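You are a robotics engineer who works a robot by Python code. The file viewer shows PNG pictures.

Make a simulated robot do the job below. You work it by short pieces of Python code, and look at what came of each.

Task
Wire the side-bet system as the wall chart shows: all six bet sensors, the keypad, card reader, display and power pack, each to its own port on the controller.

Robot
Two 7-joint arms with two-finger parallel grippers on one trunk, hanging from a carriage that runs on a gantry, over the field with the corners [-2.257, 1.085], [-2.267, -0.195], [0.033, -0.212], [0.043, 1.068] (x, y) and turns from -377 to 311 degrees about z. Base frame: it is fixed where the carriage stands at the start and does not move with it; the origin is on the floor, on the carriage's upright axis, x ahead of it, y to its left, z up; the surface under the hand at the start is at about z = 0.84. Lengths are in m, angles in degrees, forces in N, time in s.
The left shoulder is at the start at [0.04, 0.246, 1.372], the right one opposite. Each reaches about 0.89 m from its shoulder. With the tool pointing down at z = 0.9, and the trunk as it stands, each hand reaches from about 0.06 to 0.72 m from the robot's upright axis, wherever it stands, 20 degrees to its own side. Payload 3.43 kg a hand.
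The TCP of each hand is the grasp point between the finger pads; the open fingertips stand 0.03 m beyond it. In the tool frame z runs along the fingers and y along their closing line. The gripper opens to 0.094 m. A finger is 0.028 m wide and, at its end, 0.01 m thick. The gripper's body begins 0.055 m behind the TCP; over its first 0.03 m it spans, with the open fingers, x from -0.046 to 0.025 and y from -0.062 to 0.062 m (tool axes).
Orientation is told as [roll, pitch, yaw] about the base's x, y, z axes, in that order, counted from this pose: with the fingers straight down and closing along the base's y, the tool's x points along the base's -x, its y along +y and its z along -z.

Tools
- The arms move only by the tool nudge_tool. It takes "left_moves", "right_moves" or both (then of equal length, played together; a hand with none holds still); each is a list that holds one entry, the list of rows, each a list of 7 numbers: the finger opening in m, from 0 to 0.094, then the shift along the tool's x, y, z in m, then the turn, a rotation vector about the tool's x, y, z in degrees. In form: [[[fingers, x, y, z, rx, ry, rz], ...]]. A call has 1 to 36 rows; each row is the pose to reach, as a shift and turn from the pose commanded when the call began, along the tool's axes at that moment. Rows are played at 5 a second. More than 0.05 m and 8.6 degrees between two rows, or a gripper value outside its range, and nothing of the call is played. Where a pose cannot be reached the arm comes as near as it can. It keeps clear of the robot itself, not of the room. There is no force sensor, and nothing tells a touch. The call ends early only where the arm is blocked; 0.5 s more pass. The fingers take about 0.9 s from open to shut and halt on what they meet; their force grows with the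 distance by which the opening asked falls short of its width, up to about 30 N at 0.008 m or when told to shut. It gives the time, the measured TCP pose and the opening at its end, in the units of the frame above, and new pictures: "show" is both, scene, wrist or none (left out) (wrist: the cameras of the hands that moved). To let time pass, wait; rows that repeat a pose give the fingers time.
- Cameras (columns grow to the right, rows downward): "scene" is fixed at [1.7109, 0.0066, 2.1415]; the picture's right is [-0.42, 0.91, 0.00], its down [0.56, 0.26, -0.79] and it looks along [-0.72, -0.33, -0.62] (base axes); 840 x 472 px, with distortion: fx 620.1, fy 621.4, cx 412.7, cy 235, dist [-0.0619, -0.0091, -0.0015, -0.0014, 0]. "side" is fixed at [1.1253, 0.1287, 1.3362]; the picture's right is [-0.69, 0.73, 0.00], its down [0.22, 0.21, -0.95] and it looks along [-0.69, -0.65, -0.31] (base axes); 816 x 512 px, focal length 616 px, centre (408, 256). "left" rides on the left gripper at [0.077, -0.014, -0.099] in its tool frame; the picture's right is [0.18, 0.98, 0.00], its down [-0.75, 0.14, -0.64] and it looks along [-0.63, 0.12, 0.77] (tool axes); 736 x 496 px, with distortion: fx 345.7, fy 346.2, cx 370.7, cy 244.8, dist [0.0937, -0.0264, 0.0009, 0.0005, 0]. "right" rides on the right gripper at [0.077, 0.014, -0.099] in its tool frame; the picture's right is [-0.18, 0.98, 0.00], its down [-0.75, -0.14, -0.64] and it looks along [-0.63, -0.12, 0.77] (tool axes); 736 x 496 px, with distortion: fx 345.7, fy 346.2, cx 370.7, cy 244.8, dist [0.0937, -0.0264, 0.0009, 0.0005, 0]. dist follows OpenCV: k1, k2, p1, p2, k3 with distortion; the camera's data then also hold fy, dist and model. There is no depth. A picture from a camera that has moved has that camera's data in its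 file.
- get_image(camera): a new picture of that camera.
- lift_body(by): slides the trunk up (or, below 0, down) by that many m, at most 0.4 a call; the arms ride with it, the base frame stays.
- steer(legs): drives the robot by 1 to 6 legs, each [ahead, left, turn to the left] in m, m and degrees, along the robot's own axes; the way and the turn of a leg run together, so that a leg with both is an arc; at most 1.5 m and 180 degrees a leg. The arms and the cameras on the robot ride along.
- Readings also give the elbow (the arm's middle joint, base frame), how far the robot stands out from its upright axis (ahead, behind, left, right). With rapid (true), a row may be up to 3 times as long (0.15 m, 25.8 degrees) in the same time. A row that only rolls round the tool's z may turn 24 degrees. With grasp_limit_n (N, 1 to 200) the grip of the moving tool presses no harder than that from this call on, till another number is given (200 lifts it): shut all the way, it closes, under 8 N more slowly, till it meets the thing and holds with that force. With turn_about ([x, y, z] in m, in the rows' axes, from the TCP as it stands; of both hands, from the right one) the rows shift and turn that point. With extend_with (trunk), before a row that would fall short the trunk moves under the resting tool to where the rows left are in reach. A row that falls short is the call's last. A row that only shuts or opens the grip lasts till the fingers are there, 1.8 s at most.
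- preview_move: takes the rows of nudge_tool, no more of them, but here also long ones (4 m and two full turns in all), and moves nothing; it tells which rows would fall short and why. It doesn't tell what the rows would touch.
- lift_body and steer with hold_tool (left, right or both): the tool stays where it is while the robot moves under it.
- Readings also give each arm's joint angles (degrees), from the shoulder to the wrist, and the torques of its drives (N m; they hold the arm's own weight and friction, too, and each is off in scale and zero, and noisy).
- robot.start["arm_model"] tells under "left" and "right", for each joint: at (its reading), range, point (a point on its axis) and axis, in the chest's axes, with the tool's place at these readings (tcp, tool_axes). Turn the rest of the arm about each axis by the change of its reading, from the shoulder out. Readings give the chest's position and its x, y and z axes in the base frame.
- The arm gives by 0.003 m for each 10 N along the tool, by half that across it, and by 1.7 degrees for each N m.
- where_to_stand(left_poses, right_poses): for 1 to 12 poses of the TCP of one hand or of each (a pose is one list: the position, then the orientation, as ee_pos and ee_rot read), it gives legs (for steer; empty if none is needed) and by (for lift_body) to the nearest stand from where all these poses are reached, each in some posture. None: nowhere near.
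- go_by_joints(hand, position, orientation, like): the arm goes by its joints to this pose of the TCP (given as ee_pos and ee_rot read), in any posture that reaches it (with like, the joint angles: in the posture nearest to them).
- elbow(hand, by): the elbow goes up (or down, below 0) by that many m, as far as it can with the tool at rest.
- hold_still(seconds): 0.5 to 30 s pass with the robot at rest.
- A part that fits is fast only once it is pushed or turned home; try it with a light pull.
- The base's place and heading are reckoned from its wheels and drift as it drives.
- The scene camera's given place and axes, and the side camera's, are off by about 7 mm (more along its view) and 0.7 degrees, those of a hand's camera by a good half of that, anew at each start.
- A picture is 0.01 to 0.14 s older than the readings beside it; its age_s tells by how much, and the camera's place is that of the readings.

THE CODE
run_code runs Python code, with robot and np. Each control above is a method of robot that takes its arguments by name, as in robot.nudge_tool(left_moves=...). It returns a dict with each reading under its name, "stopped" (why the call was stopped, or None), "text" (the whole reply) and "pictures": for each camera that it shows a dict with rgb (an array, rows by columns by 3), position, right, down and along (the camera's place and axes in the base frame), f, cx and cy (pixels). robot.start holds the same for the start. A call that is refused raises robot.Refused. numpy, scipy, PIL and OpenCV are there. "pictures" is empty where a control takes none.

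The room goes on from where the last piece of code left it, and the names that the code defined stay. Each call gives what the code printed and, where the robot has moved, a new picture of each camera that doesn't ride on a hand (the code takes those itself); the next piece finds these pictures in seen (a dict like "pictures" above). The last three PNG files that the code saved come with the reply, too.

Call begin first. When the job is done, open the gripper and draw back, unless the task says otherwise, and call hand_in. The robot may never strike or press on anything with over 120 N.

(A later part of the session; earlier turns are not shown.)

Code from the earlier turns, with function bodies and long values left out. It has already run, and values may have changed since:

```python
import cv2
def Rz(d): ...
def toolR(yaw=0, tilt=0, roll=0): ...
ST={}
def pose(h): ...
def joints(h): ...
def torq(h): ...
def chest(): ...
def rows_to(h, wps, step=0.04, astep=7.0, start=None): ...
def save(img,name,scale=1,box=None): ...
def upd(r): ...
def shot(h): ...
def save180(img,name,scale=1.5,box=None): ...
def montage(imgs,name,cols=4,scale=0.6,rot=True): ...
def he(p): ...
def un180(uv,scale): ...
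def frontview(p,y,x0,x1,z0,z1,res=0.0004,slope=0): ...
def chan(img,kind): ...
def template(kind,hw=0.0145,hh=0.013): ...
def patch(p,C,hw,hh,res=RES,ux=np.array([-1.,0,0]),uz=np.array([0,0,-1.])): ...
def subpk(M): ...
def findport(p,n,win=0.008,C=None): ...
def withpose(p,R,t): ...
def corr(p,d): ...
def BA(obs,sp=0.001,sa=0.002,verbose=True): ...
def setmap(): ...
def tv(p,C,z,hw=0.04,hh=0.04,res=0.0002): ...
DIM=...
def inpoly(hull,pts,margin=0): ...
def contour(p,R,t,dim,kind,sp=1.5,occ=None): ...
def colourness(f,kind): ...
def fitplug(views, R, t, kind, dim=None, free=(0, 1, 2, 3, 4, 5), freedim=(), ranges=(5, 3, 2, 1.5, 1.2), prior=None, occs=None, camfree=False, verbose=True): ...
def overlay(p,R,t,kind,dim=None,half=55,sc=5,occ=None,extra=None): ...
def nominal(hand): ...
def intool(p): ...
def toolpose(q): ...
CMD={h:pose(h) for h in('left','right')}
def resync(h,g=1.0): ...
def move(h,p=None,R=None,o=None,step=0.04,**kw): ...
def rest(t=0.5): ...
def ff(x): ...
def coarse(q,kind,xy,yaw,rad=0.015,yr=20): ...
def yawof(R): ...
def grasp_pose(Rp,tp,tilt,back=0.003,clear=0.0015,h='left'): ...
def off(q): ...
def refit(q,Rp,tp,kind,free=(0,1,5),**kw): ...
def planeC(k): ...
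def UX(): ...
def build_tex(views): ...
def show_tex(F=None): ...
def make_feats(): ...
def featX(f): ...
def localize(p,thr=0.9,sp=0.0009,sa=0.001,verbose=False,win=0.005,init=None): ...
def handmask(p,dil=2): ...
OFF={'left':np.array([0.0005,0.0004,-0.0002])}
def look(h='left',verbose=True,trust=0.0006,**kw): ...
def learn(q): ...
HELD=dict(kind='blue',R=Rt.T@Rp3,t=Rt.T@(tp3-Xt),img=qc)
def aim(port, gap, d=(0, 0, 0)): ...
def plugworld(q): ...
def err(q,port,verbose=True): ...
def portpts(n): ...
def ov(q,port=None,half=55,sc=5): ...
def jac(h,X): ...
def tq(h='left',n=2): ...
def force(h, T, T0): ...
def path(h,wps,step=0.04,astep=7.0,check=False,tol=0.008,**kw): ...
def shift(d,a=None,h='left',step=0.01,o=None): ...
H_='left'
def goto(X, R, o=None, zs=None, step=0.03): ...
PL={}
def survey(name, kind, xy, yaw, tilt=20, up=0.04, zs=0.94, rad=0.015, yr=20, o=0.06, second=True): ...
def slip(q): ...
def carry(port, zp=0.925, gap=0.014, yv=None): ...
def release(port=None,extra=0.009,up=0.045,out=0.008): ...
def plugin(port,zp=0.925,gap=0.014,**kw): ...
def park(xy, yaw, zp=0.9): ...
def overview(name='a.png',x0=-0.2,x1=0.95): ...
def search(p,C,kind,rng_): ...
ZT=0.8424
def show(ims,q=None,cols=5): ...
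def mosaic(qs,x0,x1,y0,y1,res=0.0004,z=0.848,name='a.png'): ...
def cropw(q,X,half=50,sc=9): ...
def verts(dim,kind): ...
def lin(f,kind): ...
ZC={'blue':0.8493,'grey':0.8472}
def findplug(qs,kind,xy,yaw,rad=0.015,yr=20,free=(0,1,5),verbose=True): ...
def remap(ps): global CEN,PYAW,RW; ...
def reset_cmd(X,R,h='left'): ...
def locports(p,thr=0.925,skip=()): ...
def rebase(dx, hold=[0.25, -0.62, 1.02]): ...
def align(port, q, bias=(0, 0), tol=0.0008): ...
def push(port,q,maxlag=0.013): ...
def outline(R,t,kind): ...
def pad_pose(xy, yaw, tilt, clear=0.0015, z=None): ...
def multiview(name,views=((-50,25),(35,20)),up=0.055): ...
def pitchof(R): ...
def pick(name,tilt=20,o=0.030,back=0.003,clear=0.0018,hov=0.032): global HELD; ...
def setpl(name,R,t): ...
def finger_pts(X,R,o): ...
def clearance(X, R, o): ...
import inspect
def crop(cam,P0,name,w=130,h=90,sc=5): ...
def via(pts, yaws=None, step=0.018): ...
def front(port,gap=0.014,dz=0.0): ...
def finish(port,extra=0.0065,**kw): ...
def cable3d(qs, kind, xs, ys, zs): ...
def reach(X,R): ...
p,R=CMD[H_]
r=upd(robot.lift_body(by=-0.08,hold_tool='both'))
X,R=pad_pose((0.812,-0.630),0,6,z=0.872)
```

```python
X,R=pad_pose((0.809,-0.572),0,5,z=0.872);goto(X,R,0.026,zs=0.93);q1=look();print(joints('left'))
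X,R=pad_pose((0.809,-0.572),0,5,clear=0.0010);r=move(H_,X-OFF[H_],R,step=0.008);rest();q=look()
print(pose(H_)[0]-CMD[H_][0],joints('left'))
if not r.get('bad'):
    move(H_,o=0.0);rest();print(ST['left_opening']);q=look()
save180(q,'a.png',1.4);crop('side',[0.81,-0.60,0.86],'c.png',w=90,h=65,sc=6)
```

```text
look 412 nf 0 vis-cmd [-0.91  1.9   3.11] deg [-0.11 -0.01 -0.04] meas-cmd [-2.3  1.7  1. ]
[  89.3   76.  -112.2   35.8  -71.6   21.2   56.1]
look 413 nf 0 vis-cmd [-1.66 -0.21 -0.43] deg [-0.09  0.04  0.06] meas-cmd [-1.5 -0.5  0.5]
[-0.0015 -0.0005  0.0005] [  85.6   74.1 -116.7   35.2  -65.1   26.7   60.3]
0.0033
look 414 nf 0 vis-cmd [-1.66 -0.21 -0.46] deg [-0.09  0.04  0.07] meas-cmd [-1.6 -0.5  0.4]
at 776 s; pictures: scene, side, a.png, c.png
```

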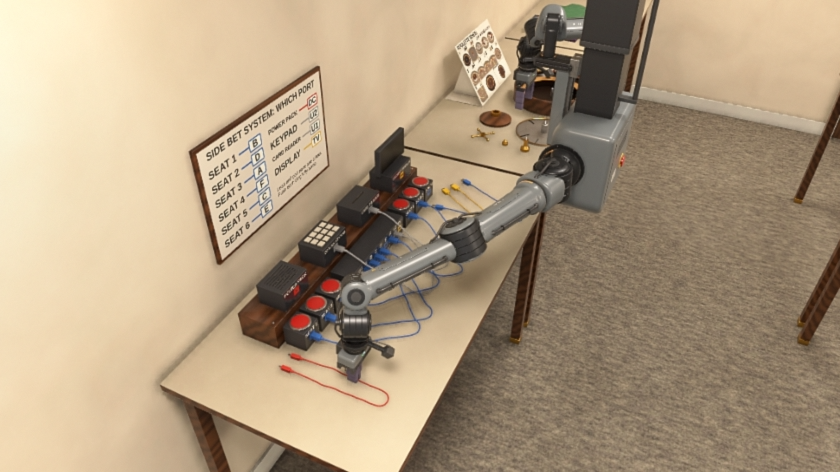

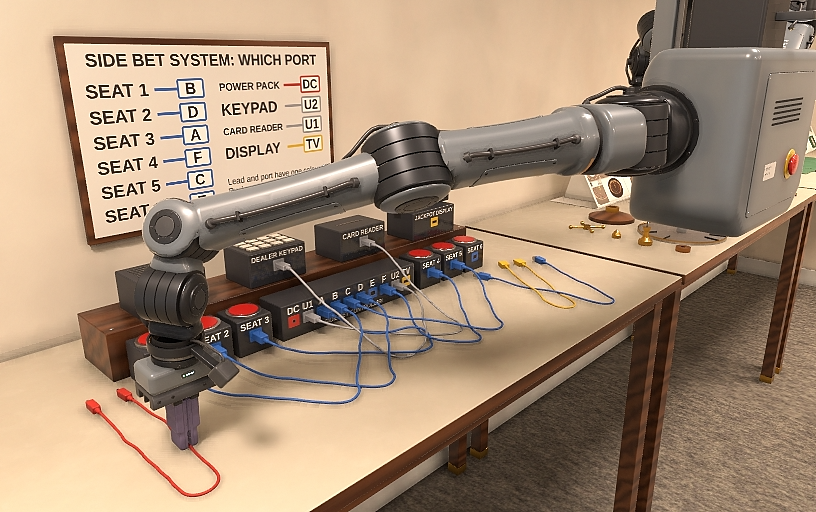

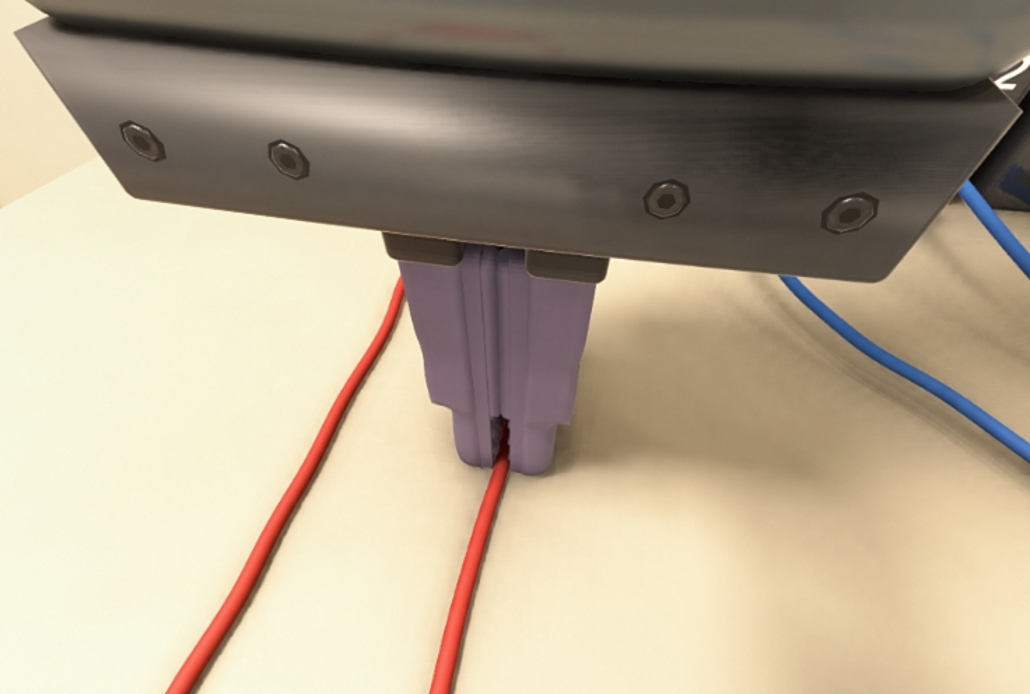

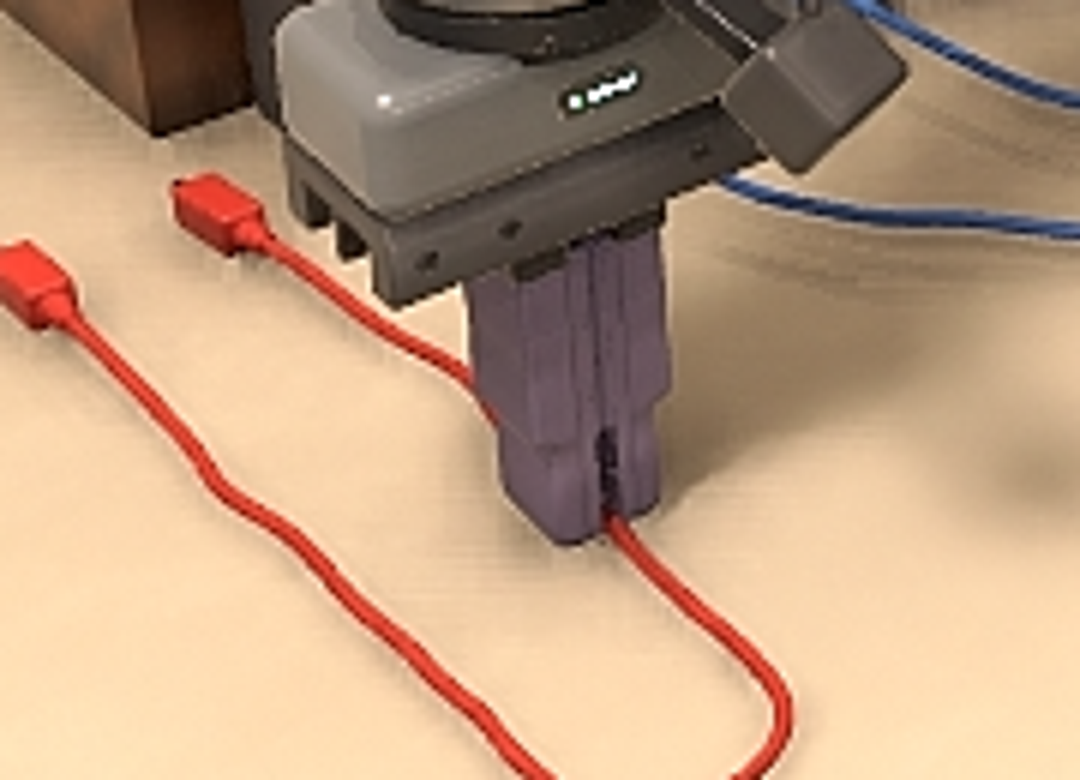

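```python
w=[]
for xy,yw,c in(((0.809,-0.570),0,0.005),((0.79,-0.52),8,0.005),((0.765,-0.47),14,0.005),((0.765,-0.47),14,0.002)):
    X,R=pad_pose(xy,yw,5,clear=c);w.append((X-OFF[H_],R,None,0.01))
r=path(H_,w);move(H_,o=0.02);rest()
move(H_,CMD[H_][0]+[0,0,0.05],step=0.015)
goto([0.78,-0.60,0.95],toolR(10,22),0.094);q=look();learn(q)
mosaic([q],0.65,0.95,-0.82,-0.50,res=0.0003,name='b.png');save180(q,'a.png',1.5)
```

```text
look 415 nf 6 vis-cmd [-2.35  2.91  0.66] deg [ 0.   -0.17  0.04] meas-cmd [-0.8  2.2  0.6]
at 784 s; pictures: scene, side, b.png, a.png
```

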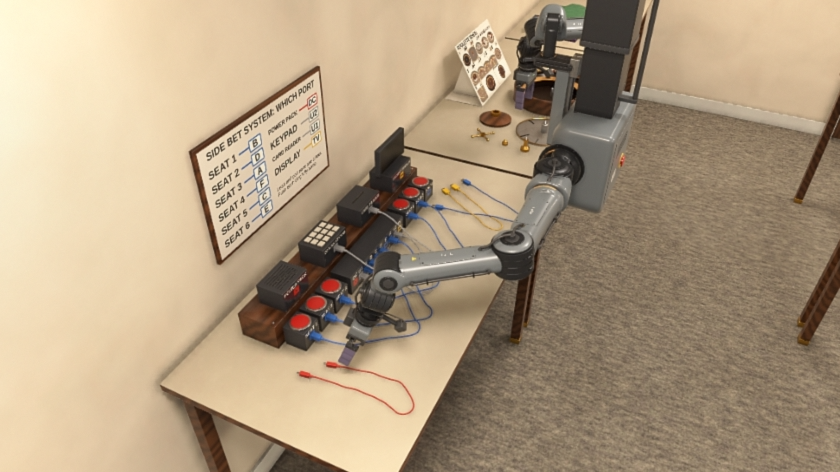

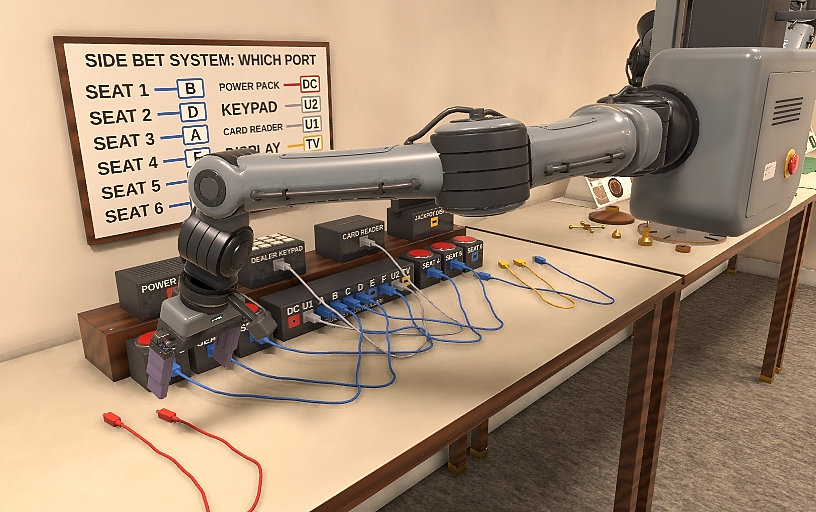

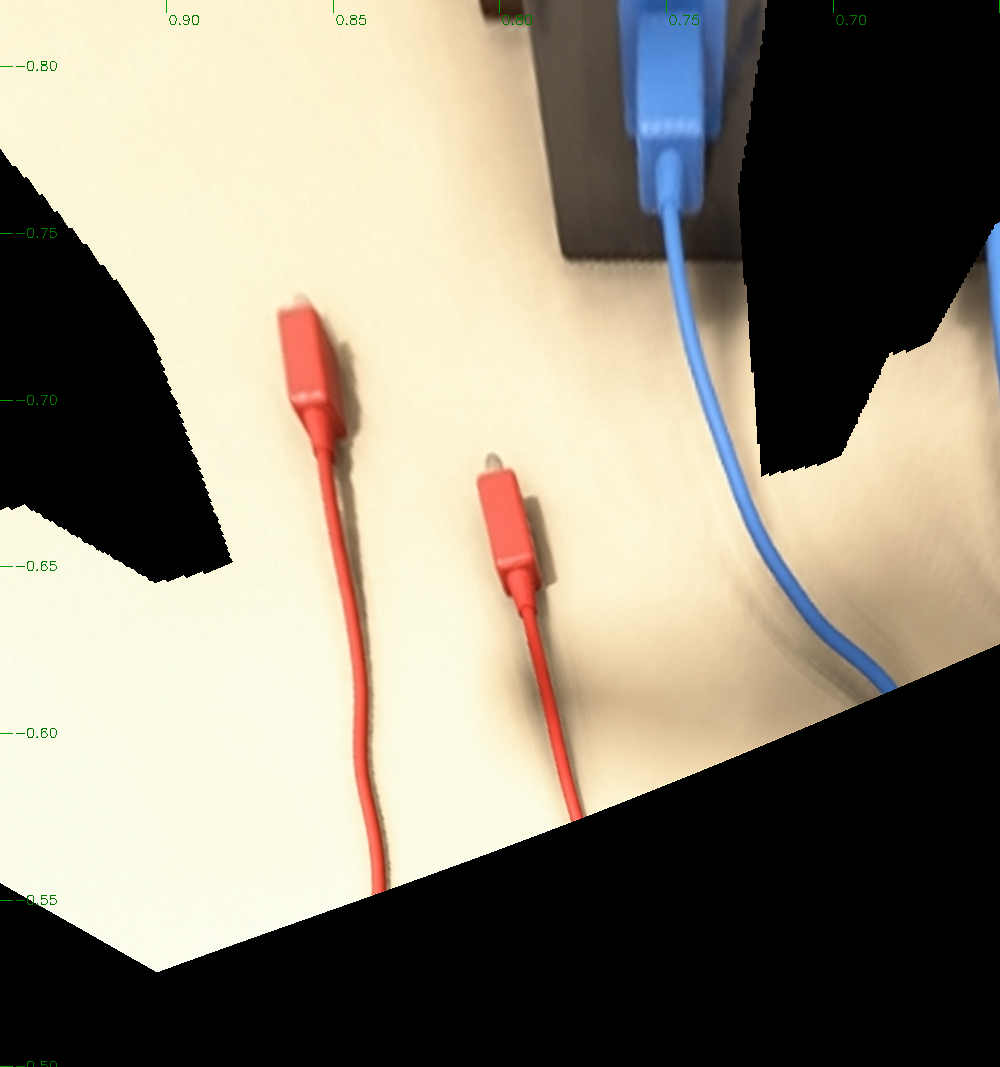

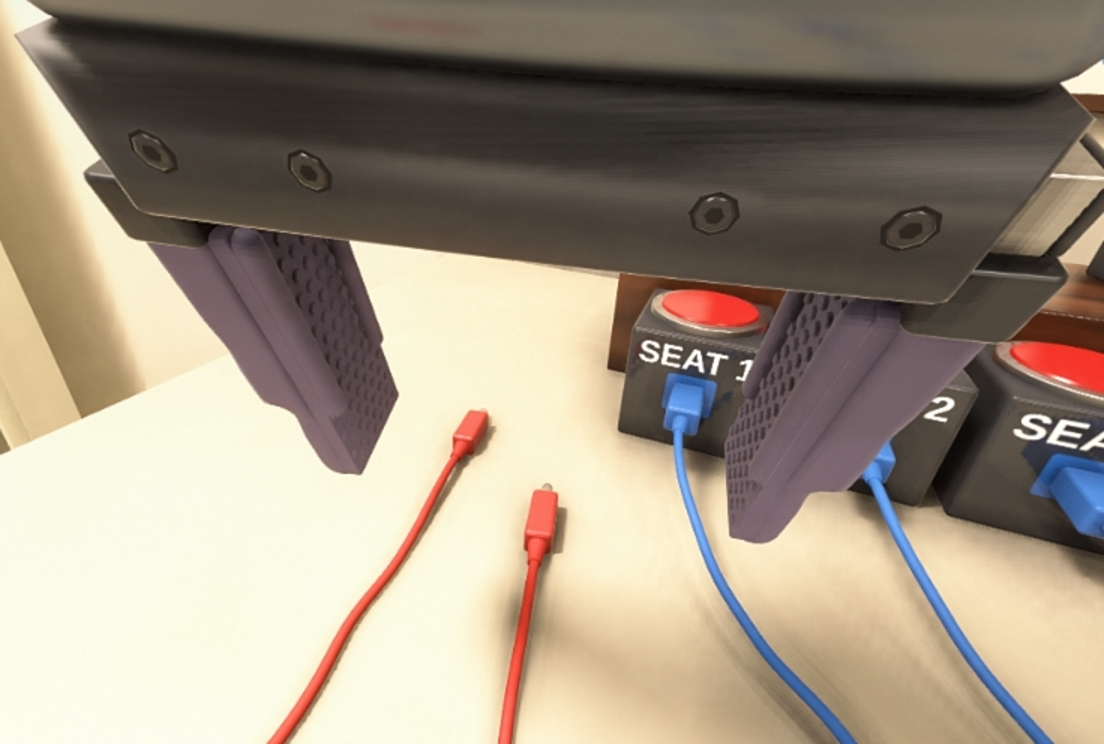

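```python
c=np.array([0.797,-0.661]);qs=[]
for yw,tl,up in((14,20,0.075),(-30,22,0.07),(55,25,0.07),(85,25,0.07)):
    R=toolR(yw,tl);X=np.r_[c,0.85+up]+Rz(yw)@np.array([0,0.008,0])
    if reach(X,R)>0: print('skip',yw);continue
    goto(X,R,0.07);qs.append(look());print(joints('left'))
qr=qs
```

```text
look 416 nf 3 vis-cmd [-1.48  0.78 -0.5 ] deg [-0.1  -0.06  0.09] meas-cmd [-0.8  0.4 -0. ]
[ 85.5  83.  -97.9  52.3 -59.9  11.2  79.9]
look 417 nf 6 vis-cmd [-3.06 -0.16 -0.91] deg [-0.02 -0.05  0.13] meas-cmd [-1.8 -0.4 -1.4]
[  85.7   63.9 -132.7   17.4  -50.5   61.8   40.6]
look 418 nf 3 vis-cmd [0.84 3.68 0.36] deg [-0.08  0.02  0.04] meas-cmd [-0.9  1.1 -0.3]
[ 68.4  84.8 -79.3  65.  -59.3 -12.3 126.1]
look 419 nf 2 vis-cmd [0.89 3.98 0.38] deg [0.18 0.23 0.14] meas-cmd [ 0.4 -0.4 -0.8]
[ 71.4  74.1 -77.3  52.  -71.7 -23.1 152.4]
at 793 s; pictures: scene, side
```

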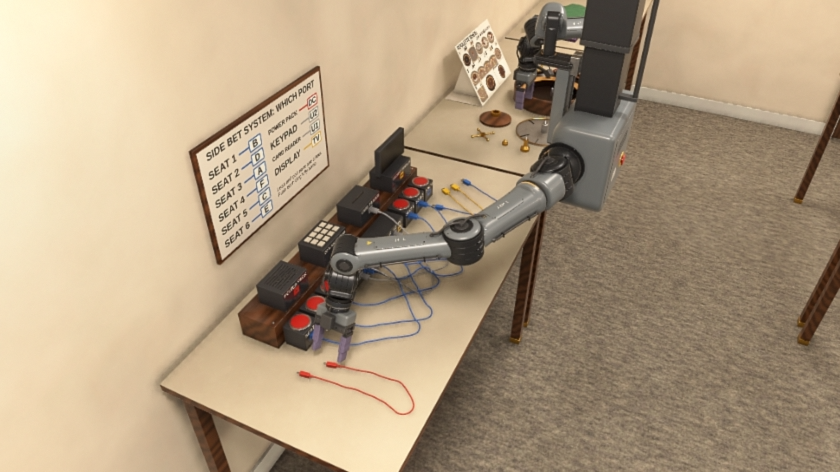

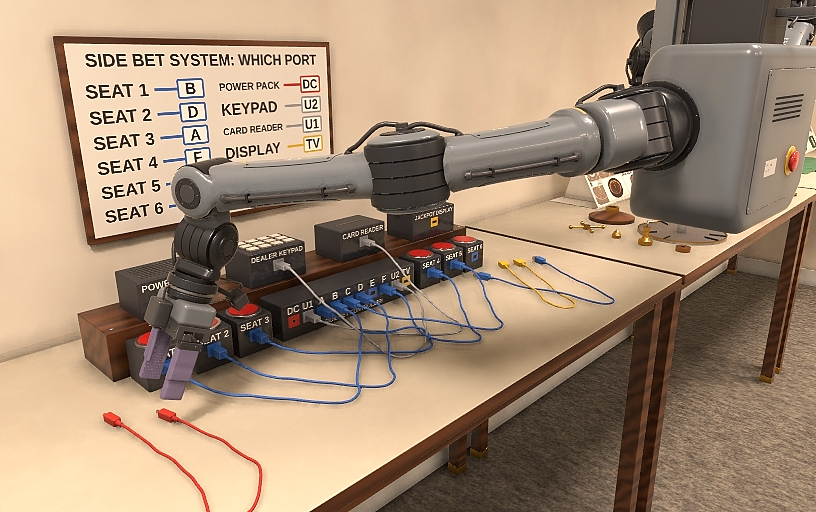

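```python
DIM['red']=np.array([0.0105,0.0105,0.027,0.0055,0.0055,0.009,0.0039,0.0025,0.0115])
oc=[handmask(q) for q in qr]
s_,yw,t=coarse(qr[0],'red',(0.797,-0.661),14);print(s_,yw,t)
R,t,dm,info=fitplug(qr,Rz(yw),t,'red',free=(0,1,2,5),ranges=(6,4,3,2),occs=oc,camfree=True)
R,t,dm,info=fitplug(info['views'],R,t,'red',free=(0,1,2,3,4,5),freedim=(0,1,2,3,4,5,6,7),ranges=(4,3,2,1.5,1.2),occs=oc,camfree=True)
print(info['sd']*1000)
d0=DIM['red'].copy();DIM['red']=dm
ims=[overlay(q,R,t,'red',occ=handmask(q),sc=6,half=45) for q in info['views']];DIM['red']=d0
montage([cv2.resize(i,(600,600)) for i in ims],'b.png',2,1.0);fit_red=(R,t,dm,info)
```

```text
0.19979198 14 [ 0.8003 -0.6731  0.8478]
red t [ 796.1668 -670.8875  852.816 ] pitch,roll,yaw [ 0.    0.   12.66] inl 0.46 n 628 
red t [ 796.2235 -670.5912  852.8833] pitch,roll,yaw [ 0.23 -0.63 12.98] inl 0.90 n 624 ('dim', array([10.9687, 11.1992, 26.3855,  5.2002,  5.5   ,  8.7884,  3.7912,  2.3571, 11.5   ]))
[0.3182 0.3179 0.6119 1.4003 5.2487 0.8622 0.0651 0.0761 0.1299 0.0643 3.     0.0759 0.0403 0.0403]
at 793 s; pictures: b.png
```

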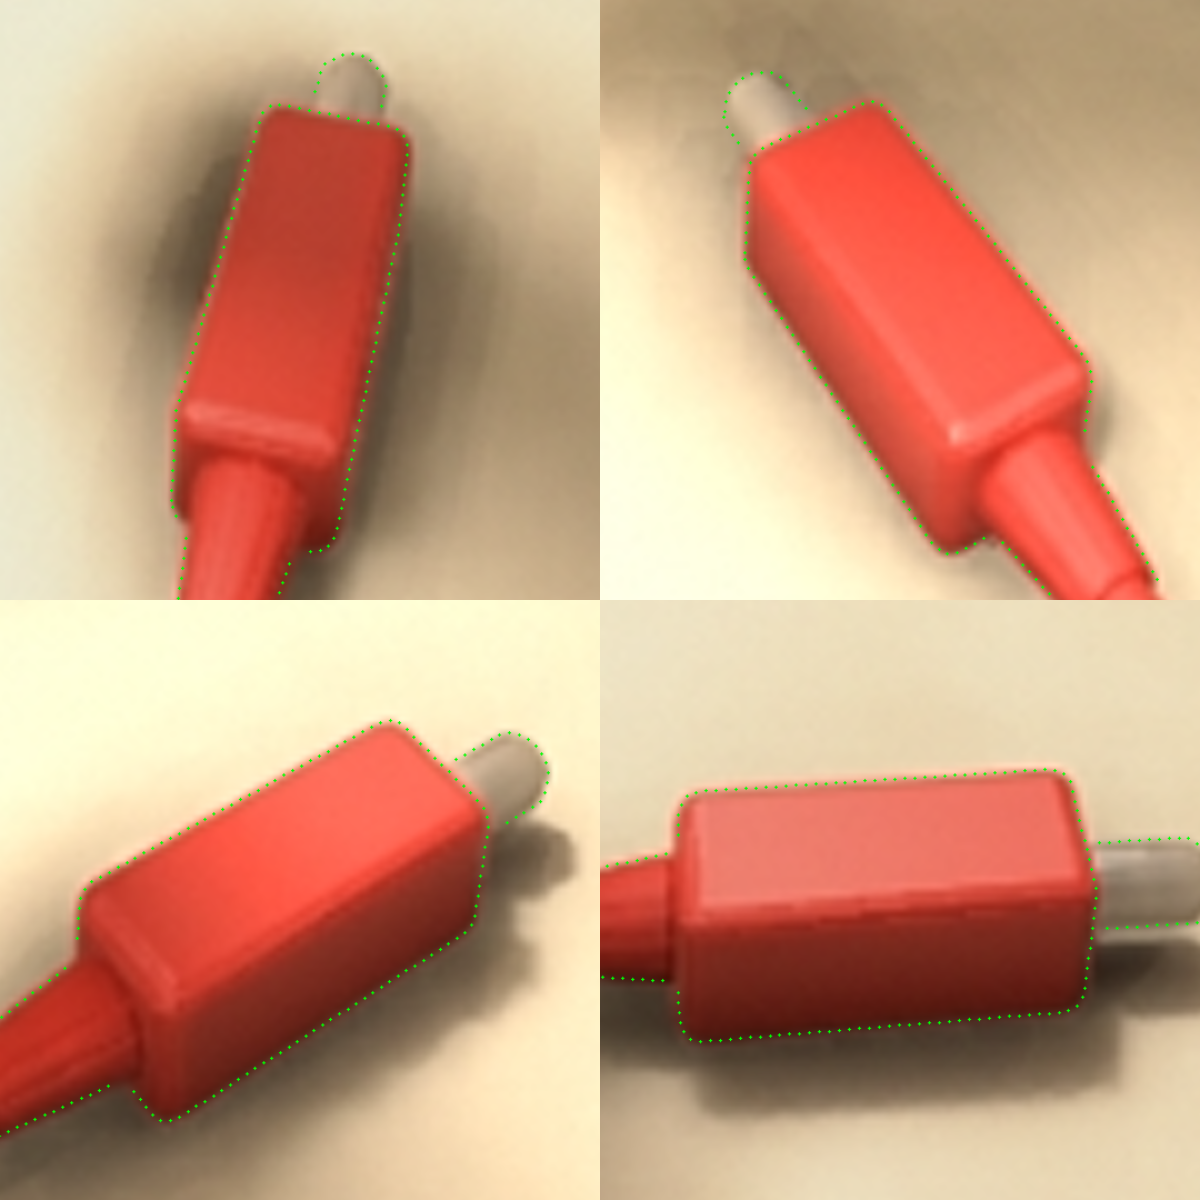

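```python
R,t,dm,info=fit_red;res=[]
for q in qr:
    # slide the fitted plug along this view's ray down to the table plane and scale it
    qq=info['views'][[x['id'] for x in qr].index(q['id'])];c=t+R@np.array([0,dm[2]/2,0]);C0=np.array(q['position']);k=(0.8483-C0[2])/(c[2]-qq['position'][2]);res.append(k)
print(res,np.mean(res),dm*np.mean(res)*1000)
k=np.mean(res);DIM['red']=dm*k;DIM['red'][8]=0.0115;DIM['red'][4]=DIM['red'][3];m=DIM['red'][:2].mean();DIM['red'][:2]=m;ZC['red']=ZT+m/2+0.0002;print(DIM['red'],ZC)
goto([0.79,-0.65,0.93],toolR(13,20),0.05)
q,im=survey('rR','red',(0.796,-0.659),13,zs=0.92,o=0.05)
print(joints('left'),reach(*grasp_pose(PL['rR']['R'],PL['rR']['t'],20)))
show([im],q)
```

```text
[np.float64(1.0356242179824091), np.float64(1.0379800980721008), np.float64(1.0380391883113838), np.float64(1.0387773384847991)] 1.0376052107126732 [11.3812 11.6203 27.3777  5.3958  5.7068  9.1189  3.9338  2.4457 11.9325]
[0.0115 0.0115 0.0274 0.0054 0.0054 0.0091 0.0039 0.0024 0.0115] {'blue': 0.8493, 'grey': 0.8472, 'red': np.float64(0.8483503685451838)}
look 420 nf 3 vis-cmd [-0.3   0.88 -0.16] deg [-0.02 -0.02  0.04] meas-cmd [-0.8 -0.3 -1.3]
red t [ 799.8684 -672.8342  848.3504] pitch,roll,yaw [ 0.    0.   12.83] inl 0.82 n 134 
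red t [ 800.1703 -673.6307  847.4737] pitch,roll,yaw [ 0.01 -0.66 12.84] inl 0.91 n 133 
[ 66.7  82.4 -77.7  50.5 -60.3   9.7  76.3] 0
at 797 s; pictures: scene, side, b.png, a.png
```

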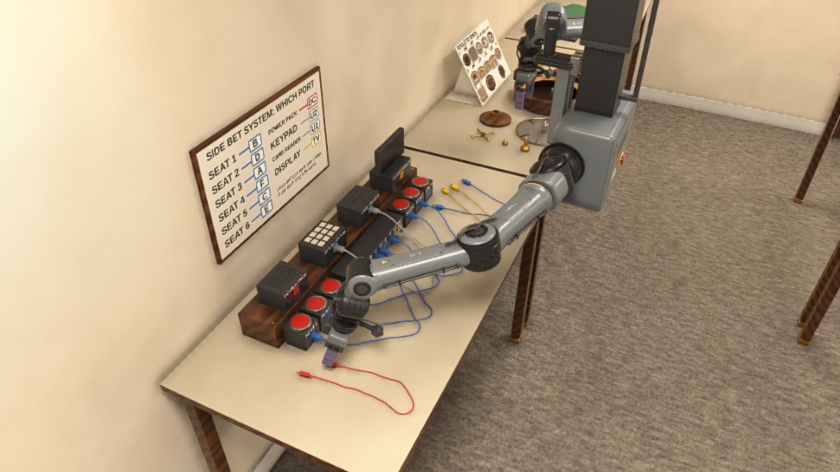

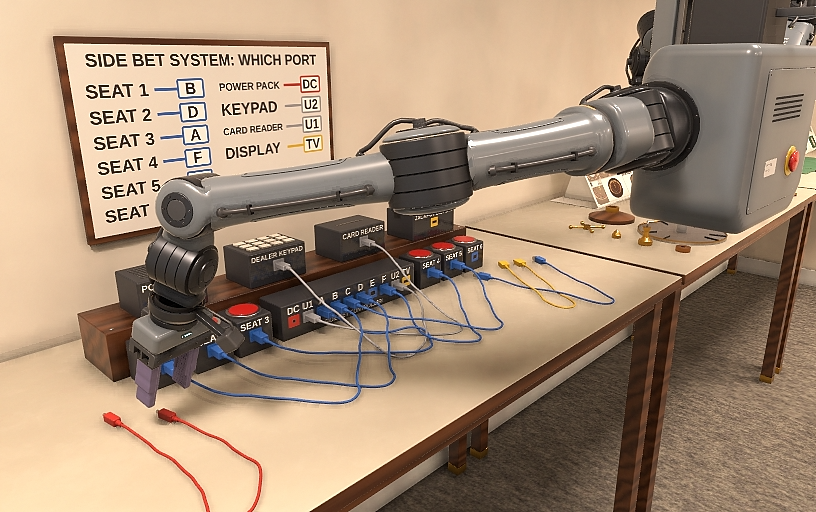

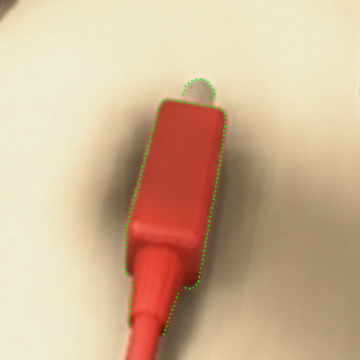

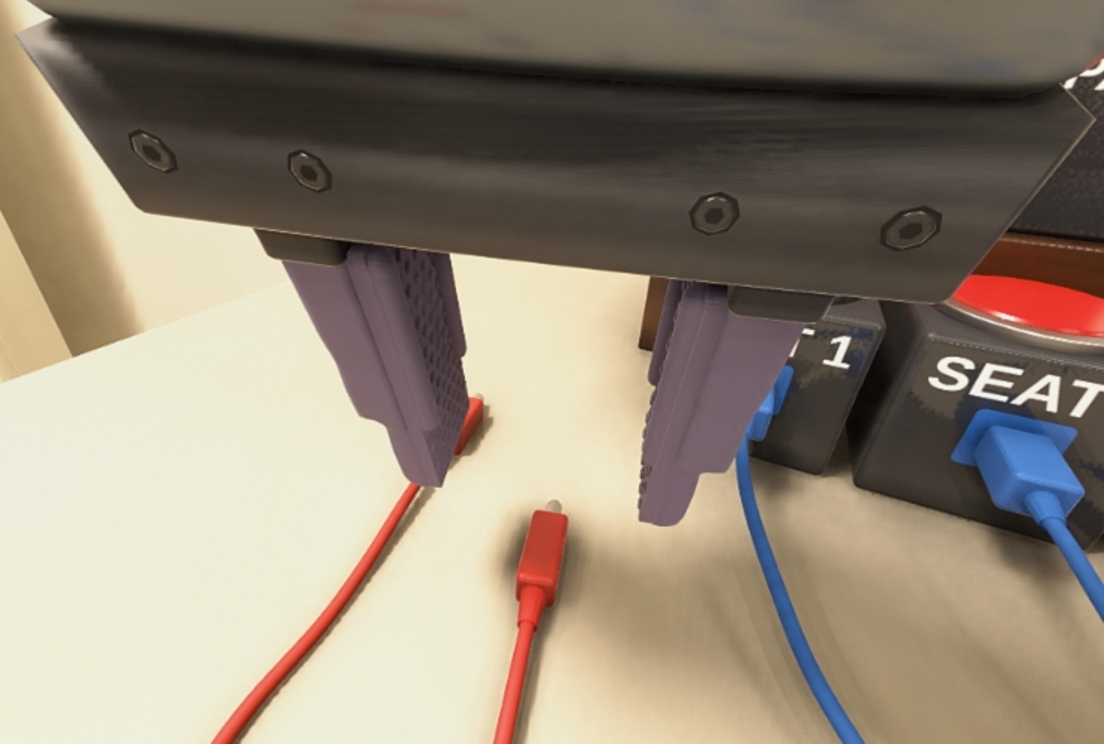

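```python
src=inspect.getsource(pick).replace("kind=='blue' and qb['nf']<3","kind!='grey' and qb['nf']<3");exec(src)
print([reach(*grasp_pose(PL['rR']['R'],PL['rR']['t']+[0.01,-0.01,0],tl)) for tl in(15,17,20)])
ims=pick('rR',tilt=17,o=0.026,back=0.0025,clear=0.0017);print(joints('left'))
show(ims,HELD['img'])
```

```text
[0, 0, 0]
look 421 nf 0 vis-cmd [-0.17  0.32 -0.2 ] deg [-0.04  0.06  0.24] meas-cmd [-0.5 -0.6 -0.6]
red t [ 799.2246 -673.9108  848.3504] pitch,roll,yaw [ 0.    0.   12.93] inl 0.79 n 132 
look 422 nf 0 vis-cmd [ 0.1   0.45 -0.35] deg [-0.05  0.04  0.19] meas-cmd [-0.3  0.2 -1.3]
red t [ 800.7247 -673.999   847.586 ] pitch,roll,yaw [ 0.    0.   12.84] inl 0.73 n 131 
red t [ 799.9314 -674.6029  847.5871] pitch,roll,yaw [-0.    0.05 13.12] inl 0.93 n 30 
  open 0.0111 held t [-13.48  -0.92  31.16] before [-13.09  -0.92  31.04]
[ 63.9  76.6 -78.7  42.2 -59.6  11.6  74.1]
at 802 s; pictures: scene, side, b.png, a.png
```

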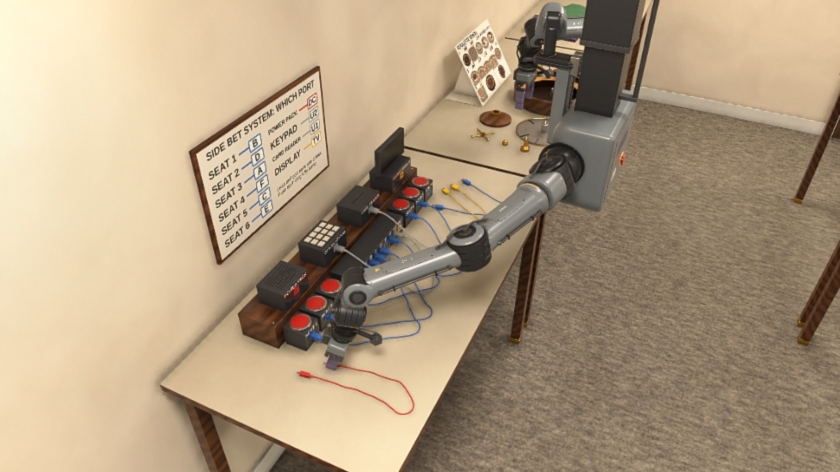

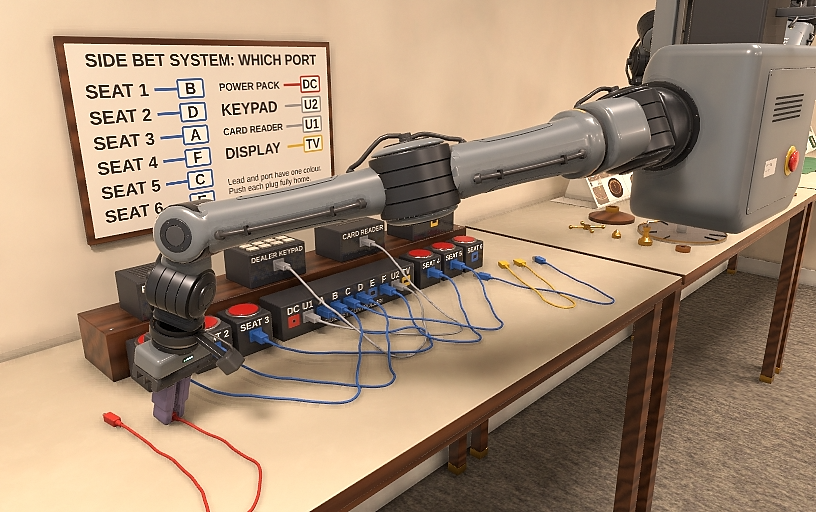

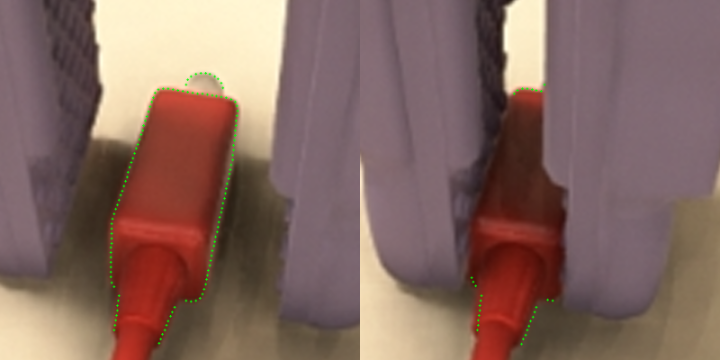

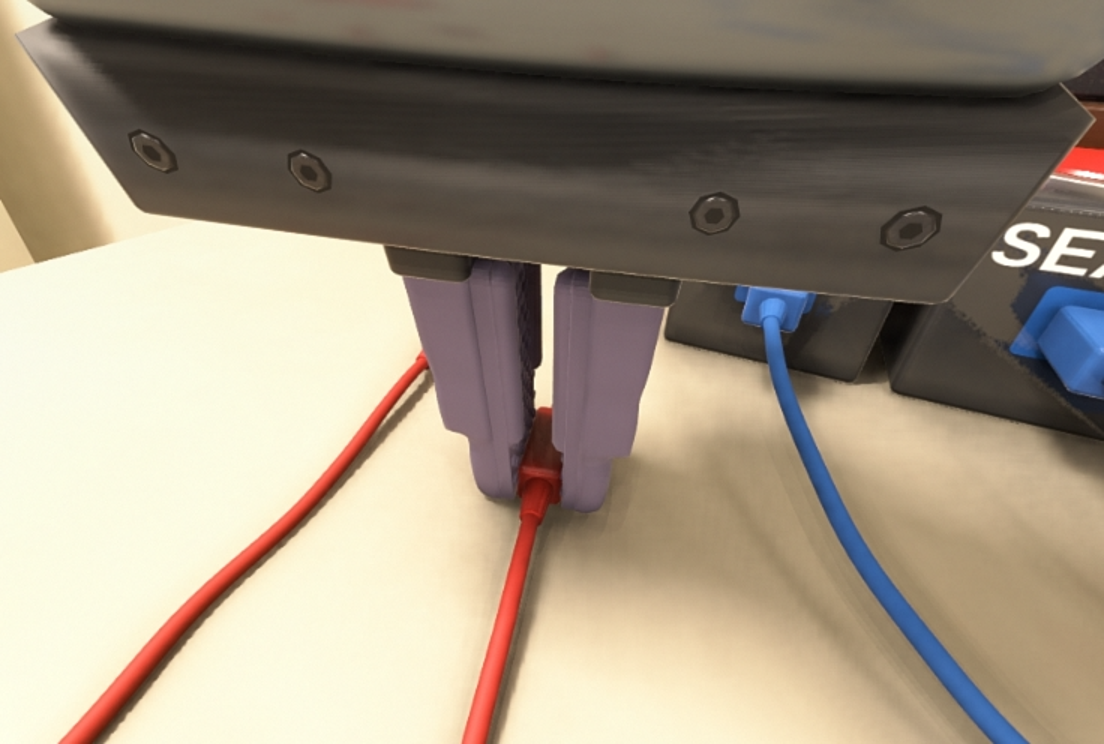

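```python
q=via([[0.795,-0.672,0.885],[0.76,-0.665,0.915],[0.55,-0.675,0.915],front('DC',0.03,0.02),front('DC',0.018,0.003)],[13,8,None,None,None],step=0.015)
print(joints('left'));err(q,'DC')
show([ov(q,'DC',sc=4)],q);crop('side',[0.66,-0.60,0.87],'c.png',w=200,h=130,sc=3)
```

```text
look 424 nf 10 vis-cmd [-0.41  1.43  1.13] deg [ 0.12 -0.03  0.11] meas-cmd [0.4 0.7 1.2]
  slip [0.64 0.23 0.85]
[ 62.6  80.5 -72.6  99.3 -65.  -11.4 107.5]
  tip-port mm (side,out,up) [-0.04 18.6   4.22] deg [ 0.12 -0.03  0.11]
at 808 s; pictures: scene, side, b.png, a.png, c.png
```

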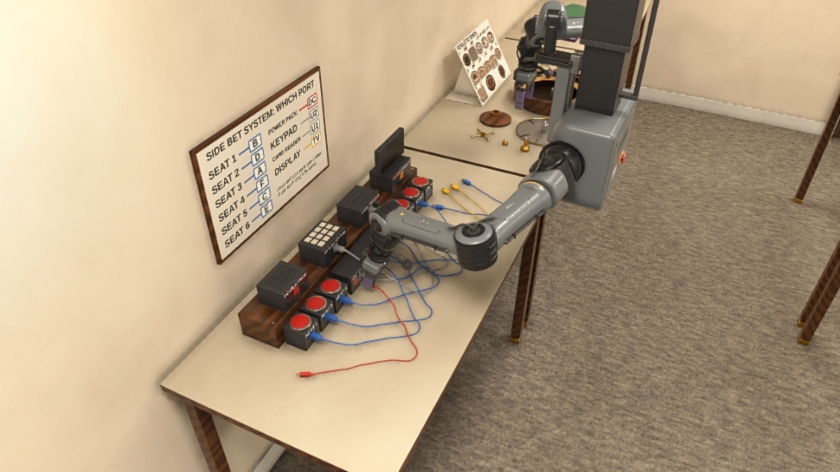

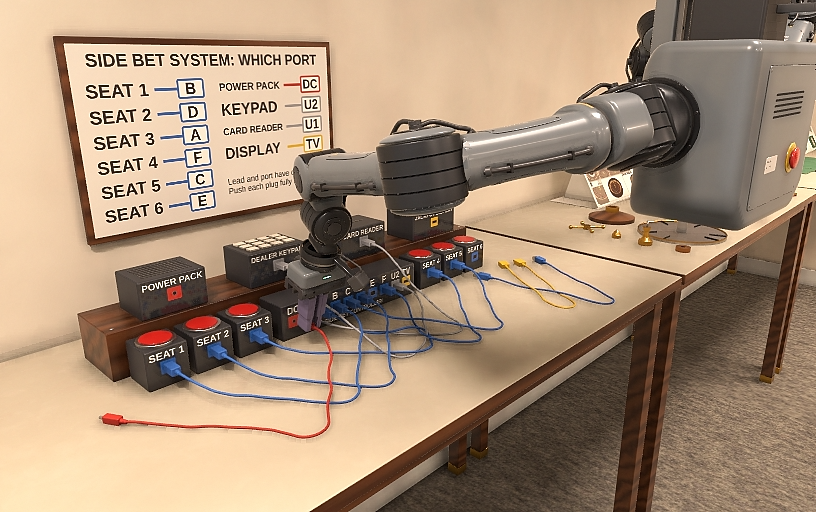

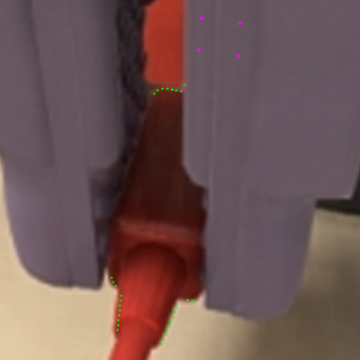

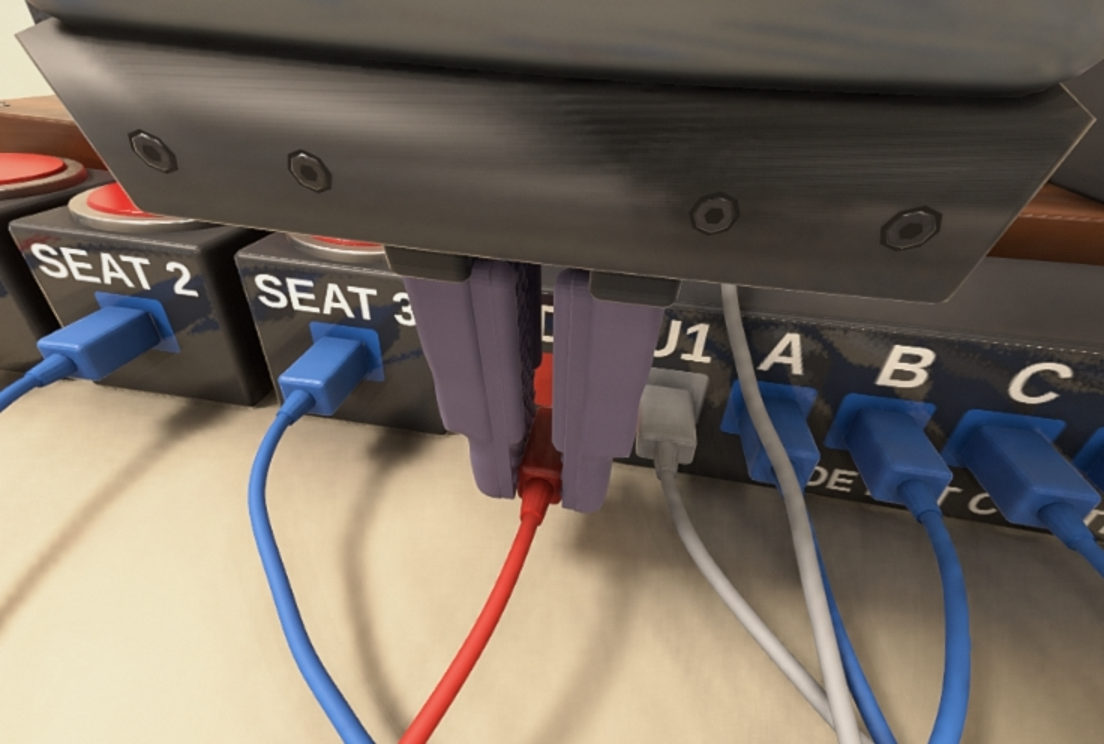

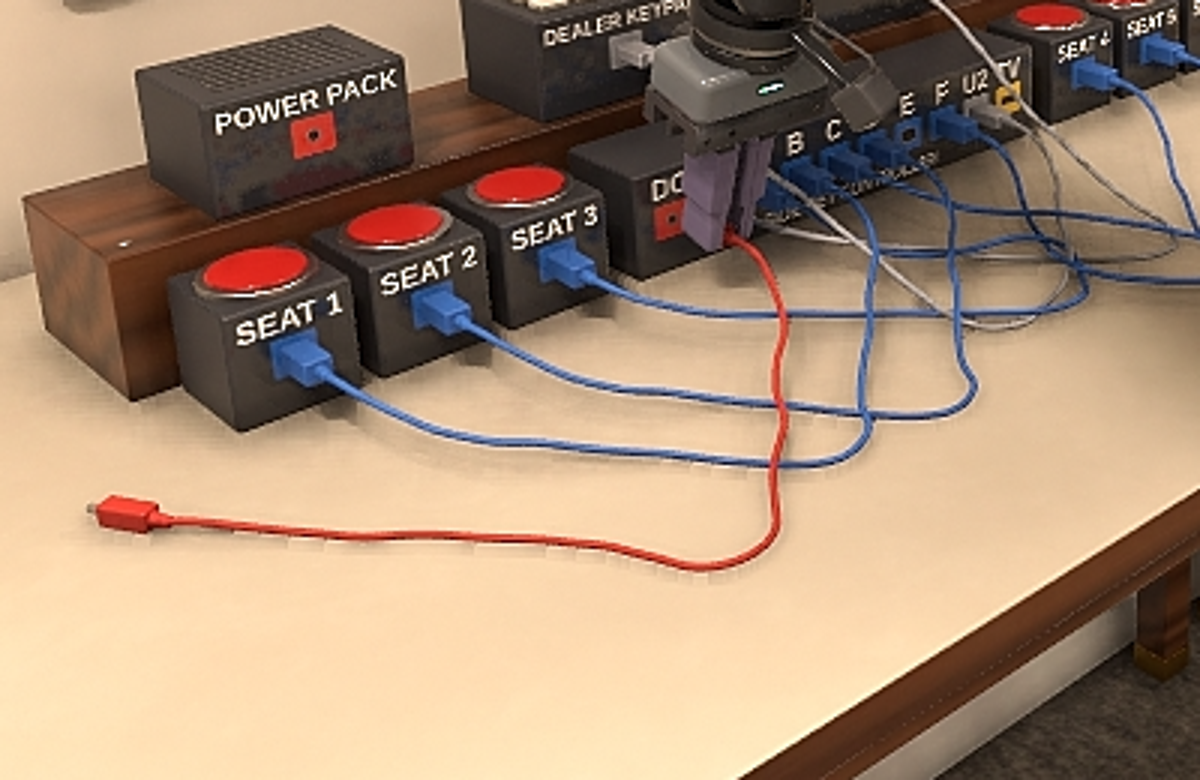

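```python
home,q,ims=finish('DC',extra=0.008);show(ims,q)
```

```text
look 425 nf 9 vis-cmd [-0.43  1.28  0.06] deg [ 0.07 -0.04  0.13] meas-cmd [0.8 1.8 0.8]
  tip-port mm (side,out,up) [ 0.07 12.88 -1.11] deg [ 0.07 -0.04  0.13]
look 426 nf 8 vis-cmd [-1.23  1.15 -0.04] deg [ 0.09 -0.04  0.13] meas-cmd [-0.5  0.1 -0.3]
  tip-port mm (side,out,up) [-0.71  6.91 -0.15] deg [ 0.09 -0.04  0.13]
look 427 nf 8 vis-cmd [-1.39  1.17 -0.25] deg [0.19 0.   0.06] meas-cmd [-0.4  0.6 -0.6]
  tip-port mm (side,out,up) [-0.52  3.54 -0.36] deg [0.19 0.   0.06]
  push nf 8 tip [-0.26 -2.62 -0.78] deg [ 0.3 -0.   0. ] lag 0.3 F [ 1.1 -1.7  1. ] slip [0.52 0.21 0.88]
  push nf 8 tip [-0.25 -4.62 -0.8 ] deg [ 0.3  0.1 -0.1] lag 2.3 F [ 2.5 -5.  -2.5] slip [0.41 0.12 0.89]
  push nf 8 tip [-0.23 -7.92 -0.82] deg [ 0.4  0.1 -0.1] lag 3.0 F [ 3.3 -7.2 -3.6] slip [0.39 0.12 0.89]
  push nf 9 tip [-0.23 -9.85 -0.88] deg [ 0.7  0.  -0.1] lag 4.9 F [ 2.2 -7.8 -1.4] slip [0.43 0.12 0.88]
  push nf 9 tip [-0.21 -9.93 -1.07] deg [ 1.   0.  -0.1] lag 8.7 F [  4.1 -14.7  -5.8] slip [0.62 0.17 0.88]
look 433 nf 8 vis-cmd [-1.14  0.81 -0.83] deg [ 0.27 -0.06  0.12] meas-cmd [-0.5  1.2 -1.7]
  tip-port mm (side,out,up) [-0.21 -9.92 -0.98] deg [ 0.27 -0.06  0.12]
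  HOME DC
at 821 s; pictures: scene, side, b.png, a.png
```

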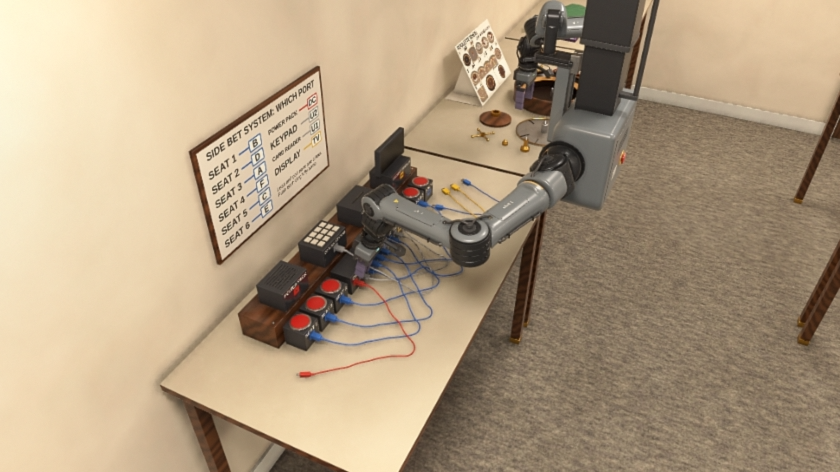

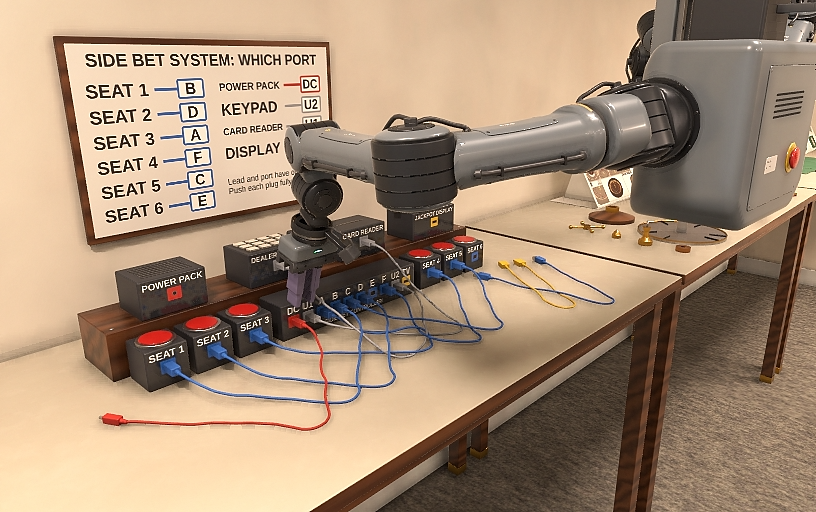

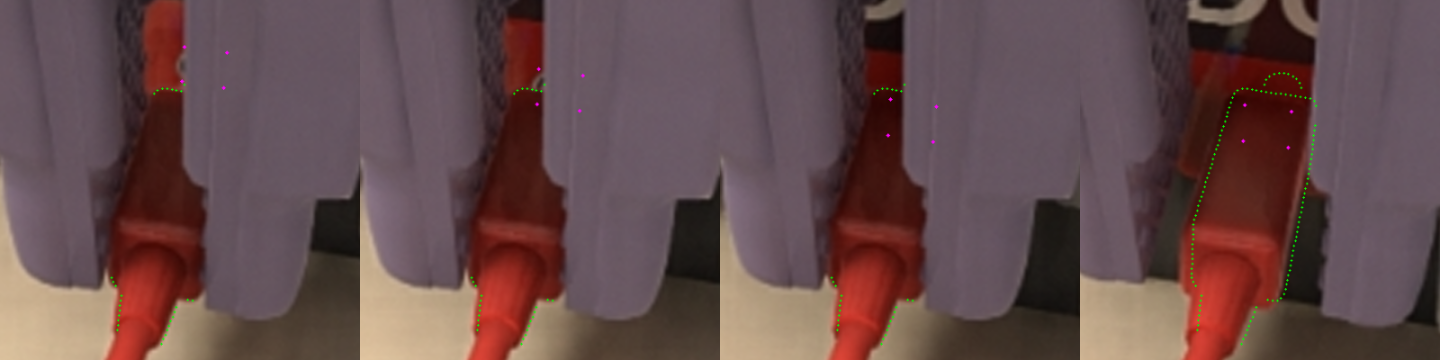

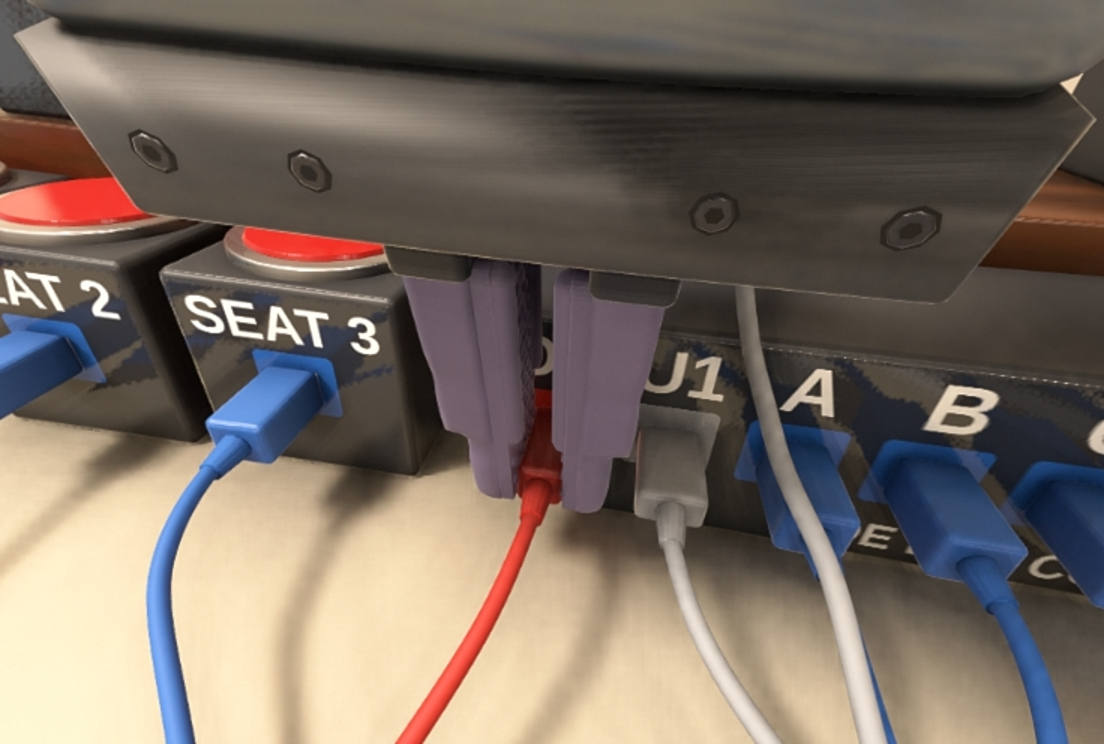

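```python
DIM['red'][[0,1,2,3,4,6,7]]*=0.993
goto([0.53,-0.665,0.975],toolR(0,20),0.03)
goto([0.78,-0.62,0.95],toolR(30,22),0.094);q=look();learn(q)
mosaic([q],0.65,0.95,-0.82,-0.50,res=0.0003,name='b.png');save180(q,'a.png',1.5)
```

```text
look 435 nf 3 vis-cmd [-1.64  1.08 -1.02] deg [ 0.22 -0.13 -0.14] meas-cmd [-2.8 -0.2 -0.9]
at 825 s; pictures: scene, side, b.png, a.png
```

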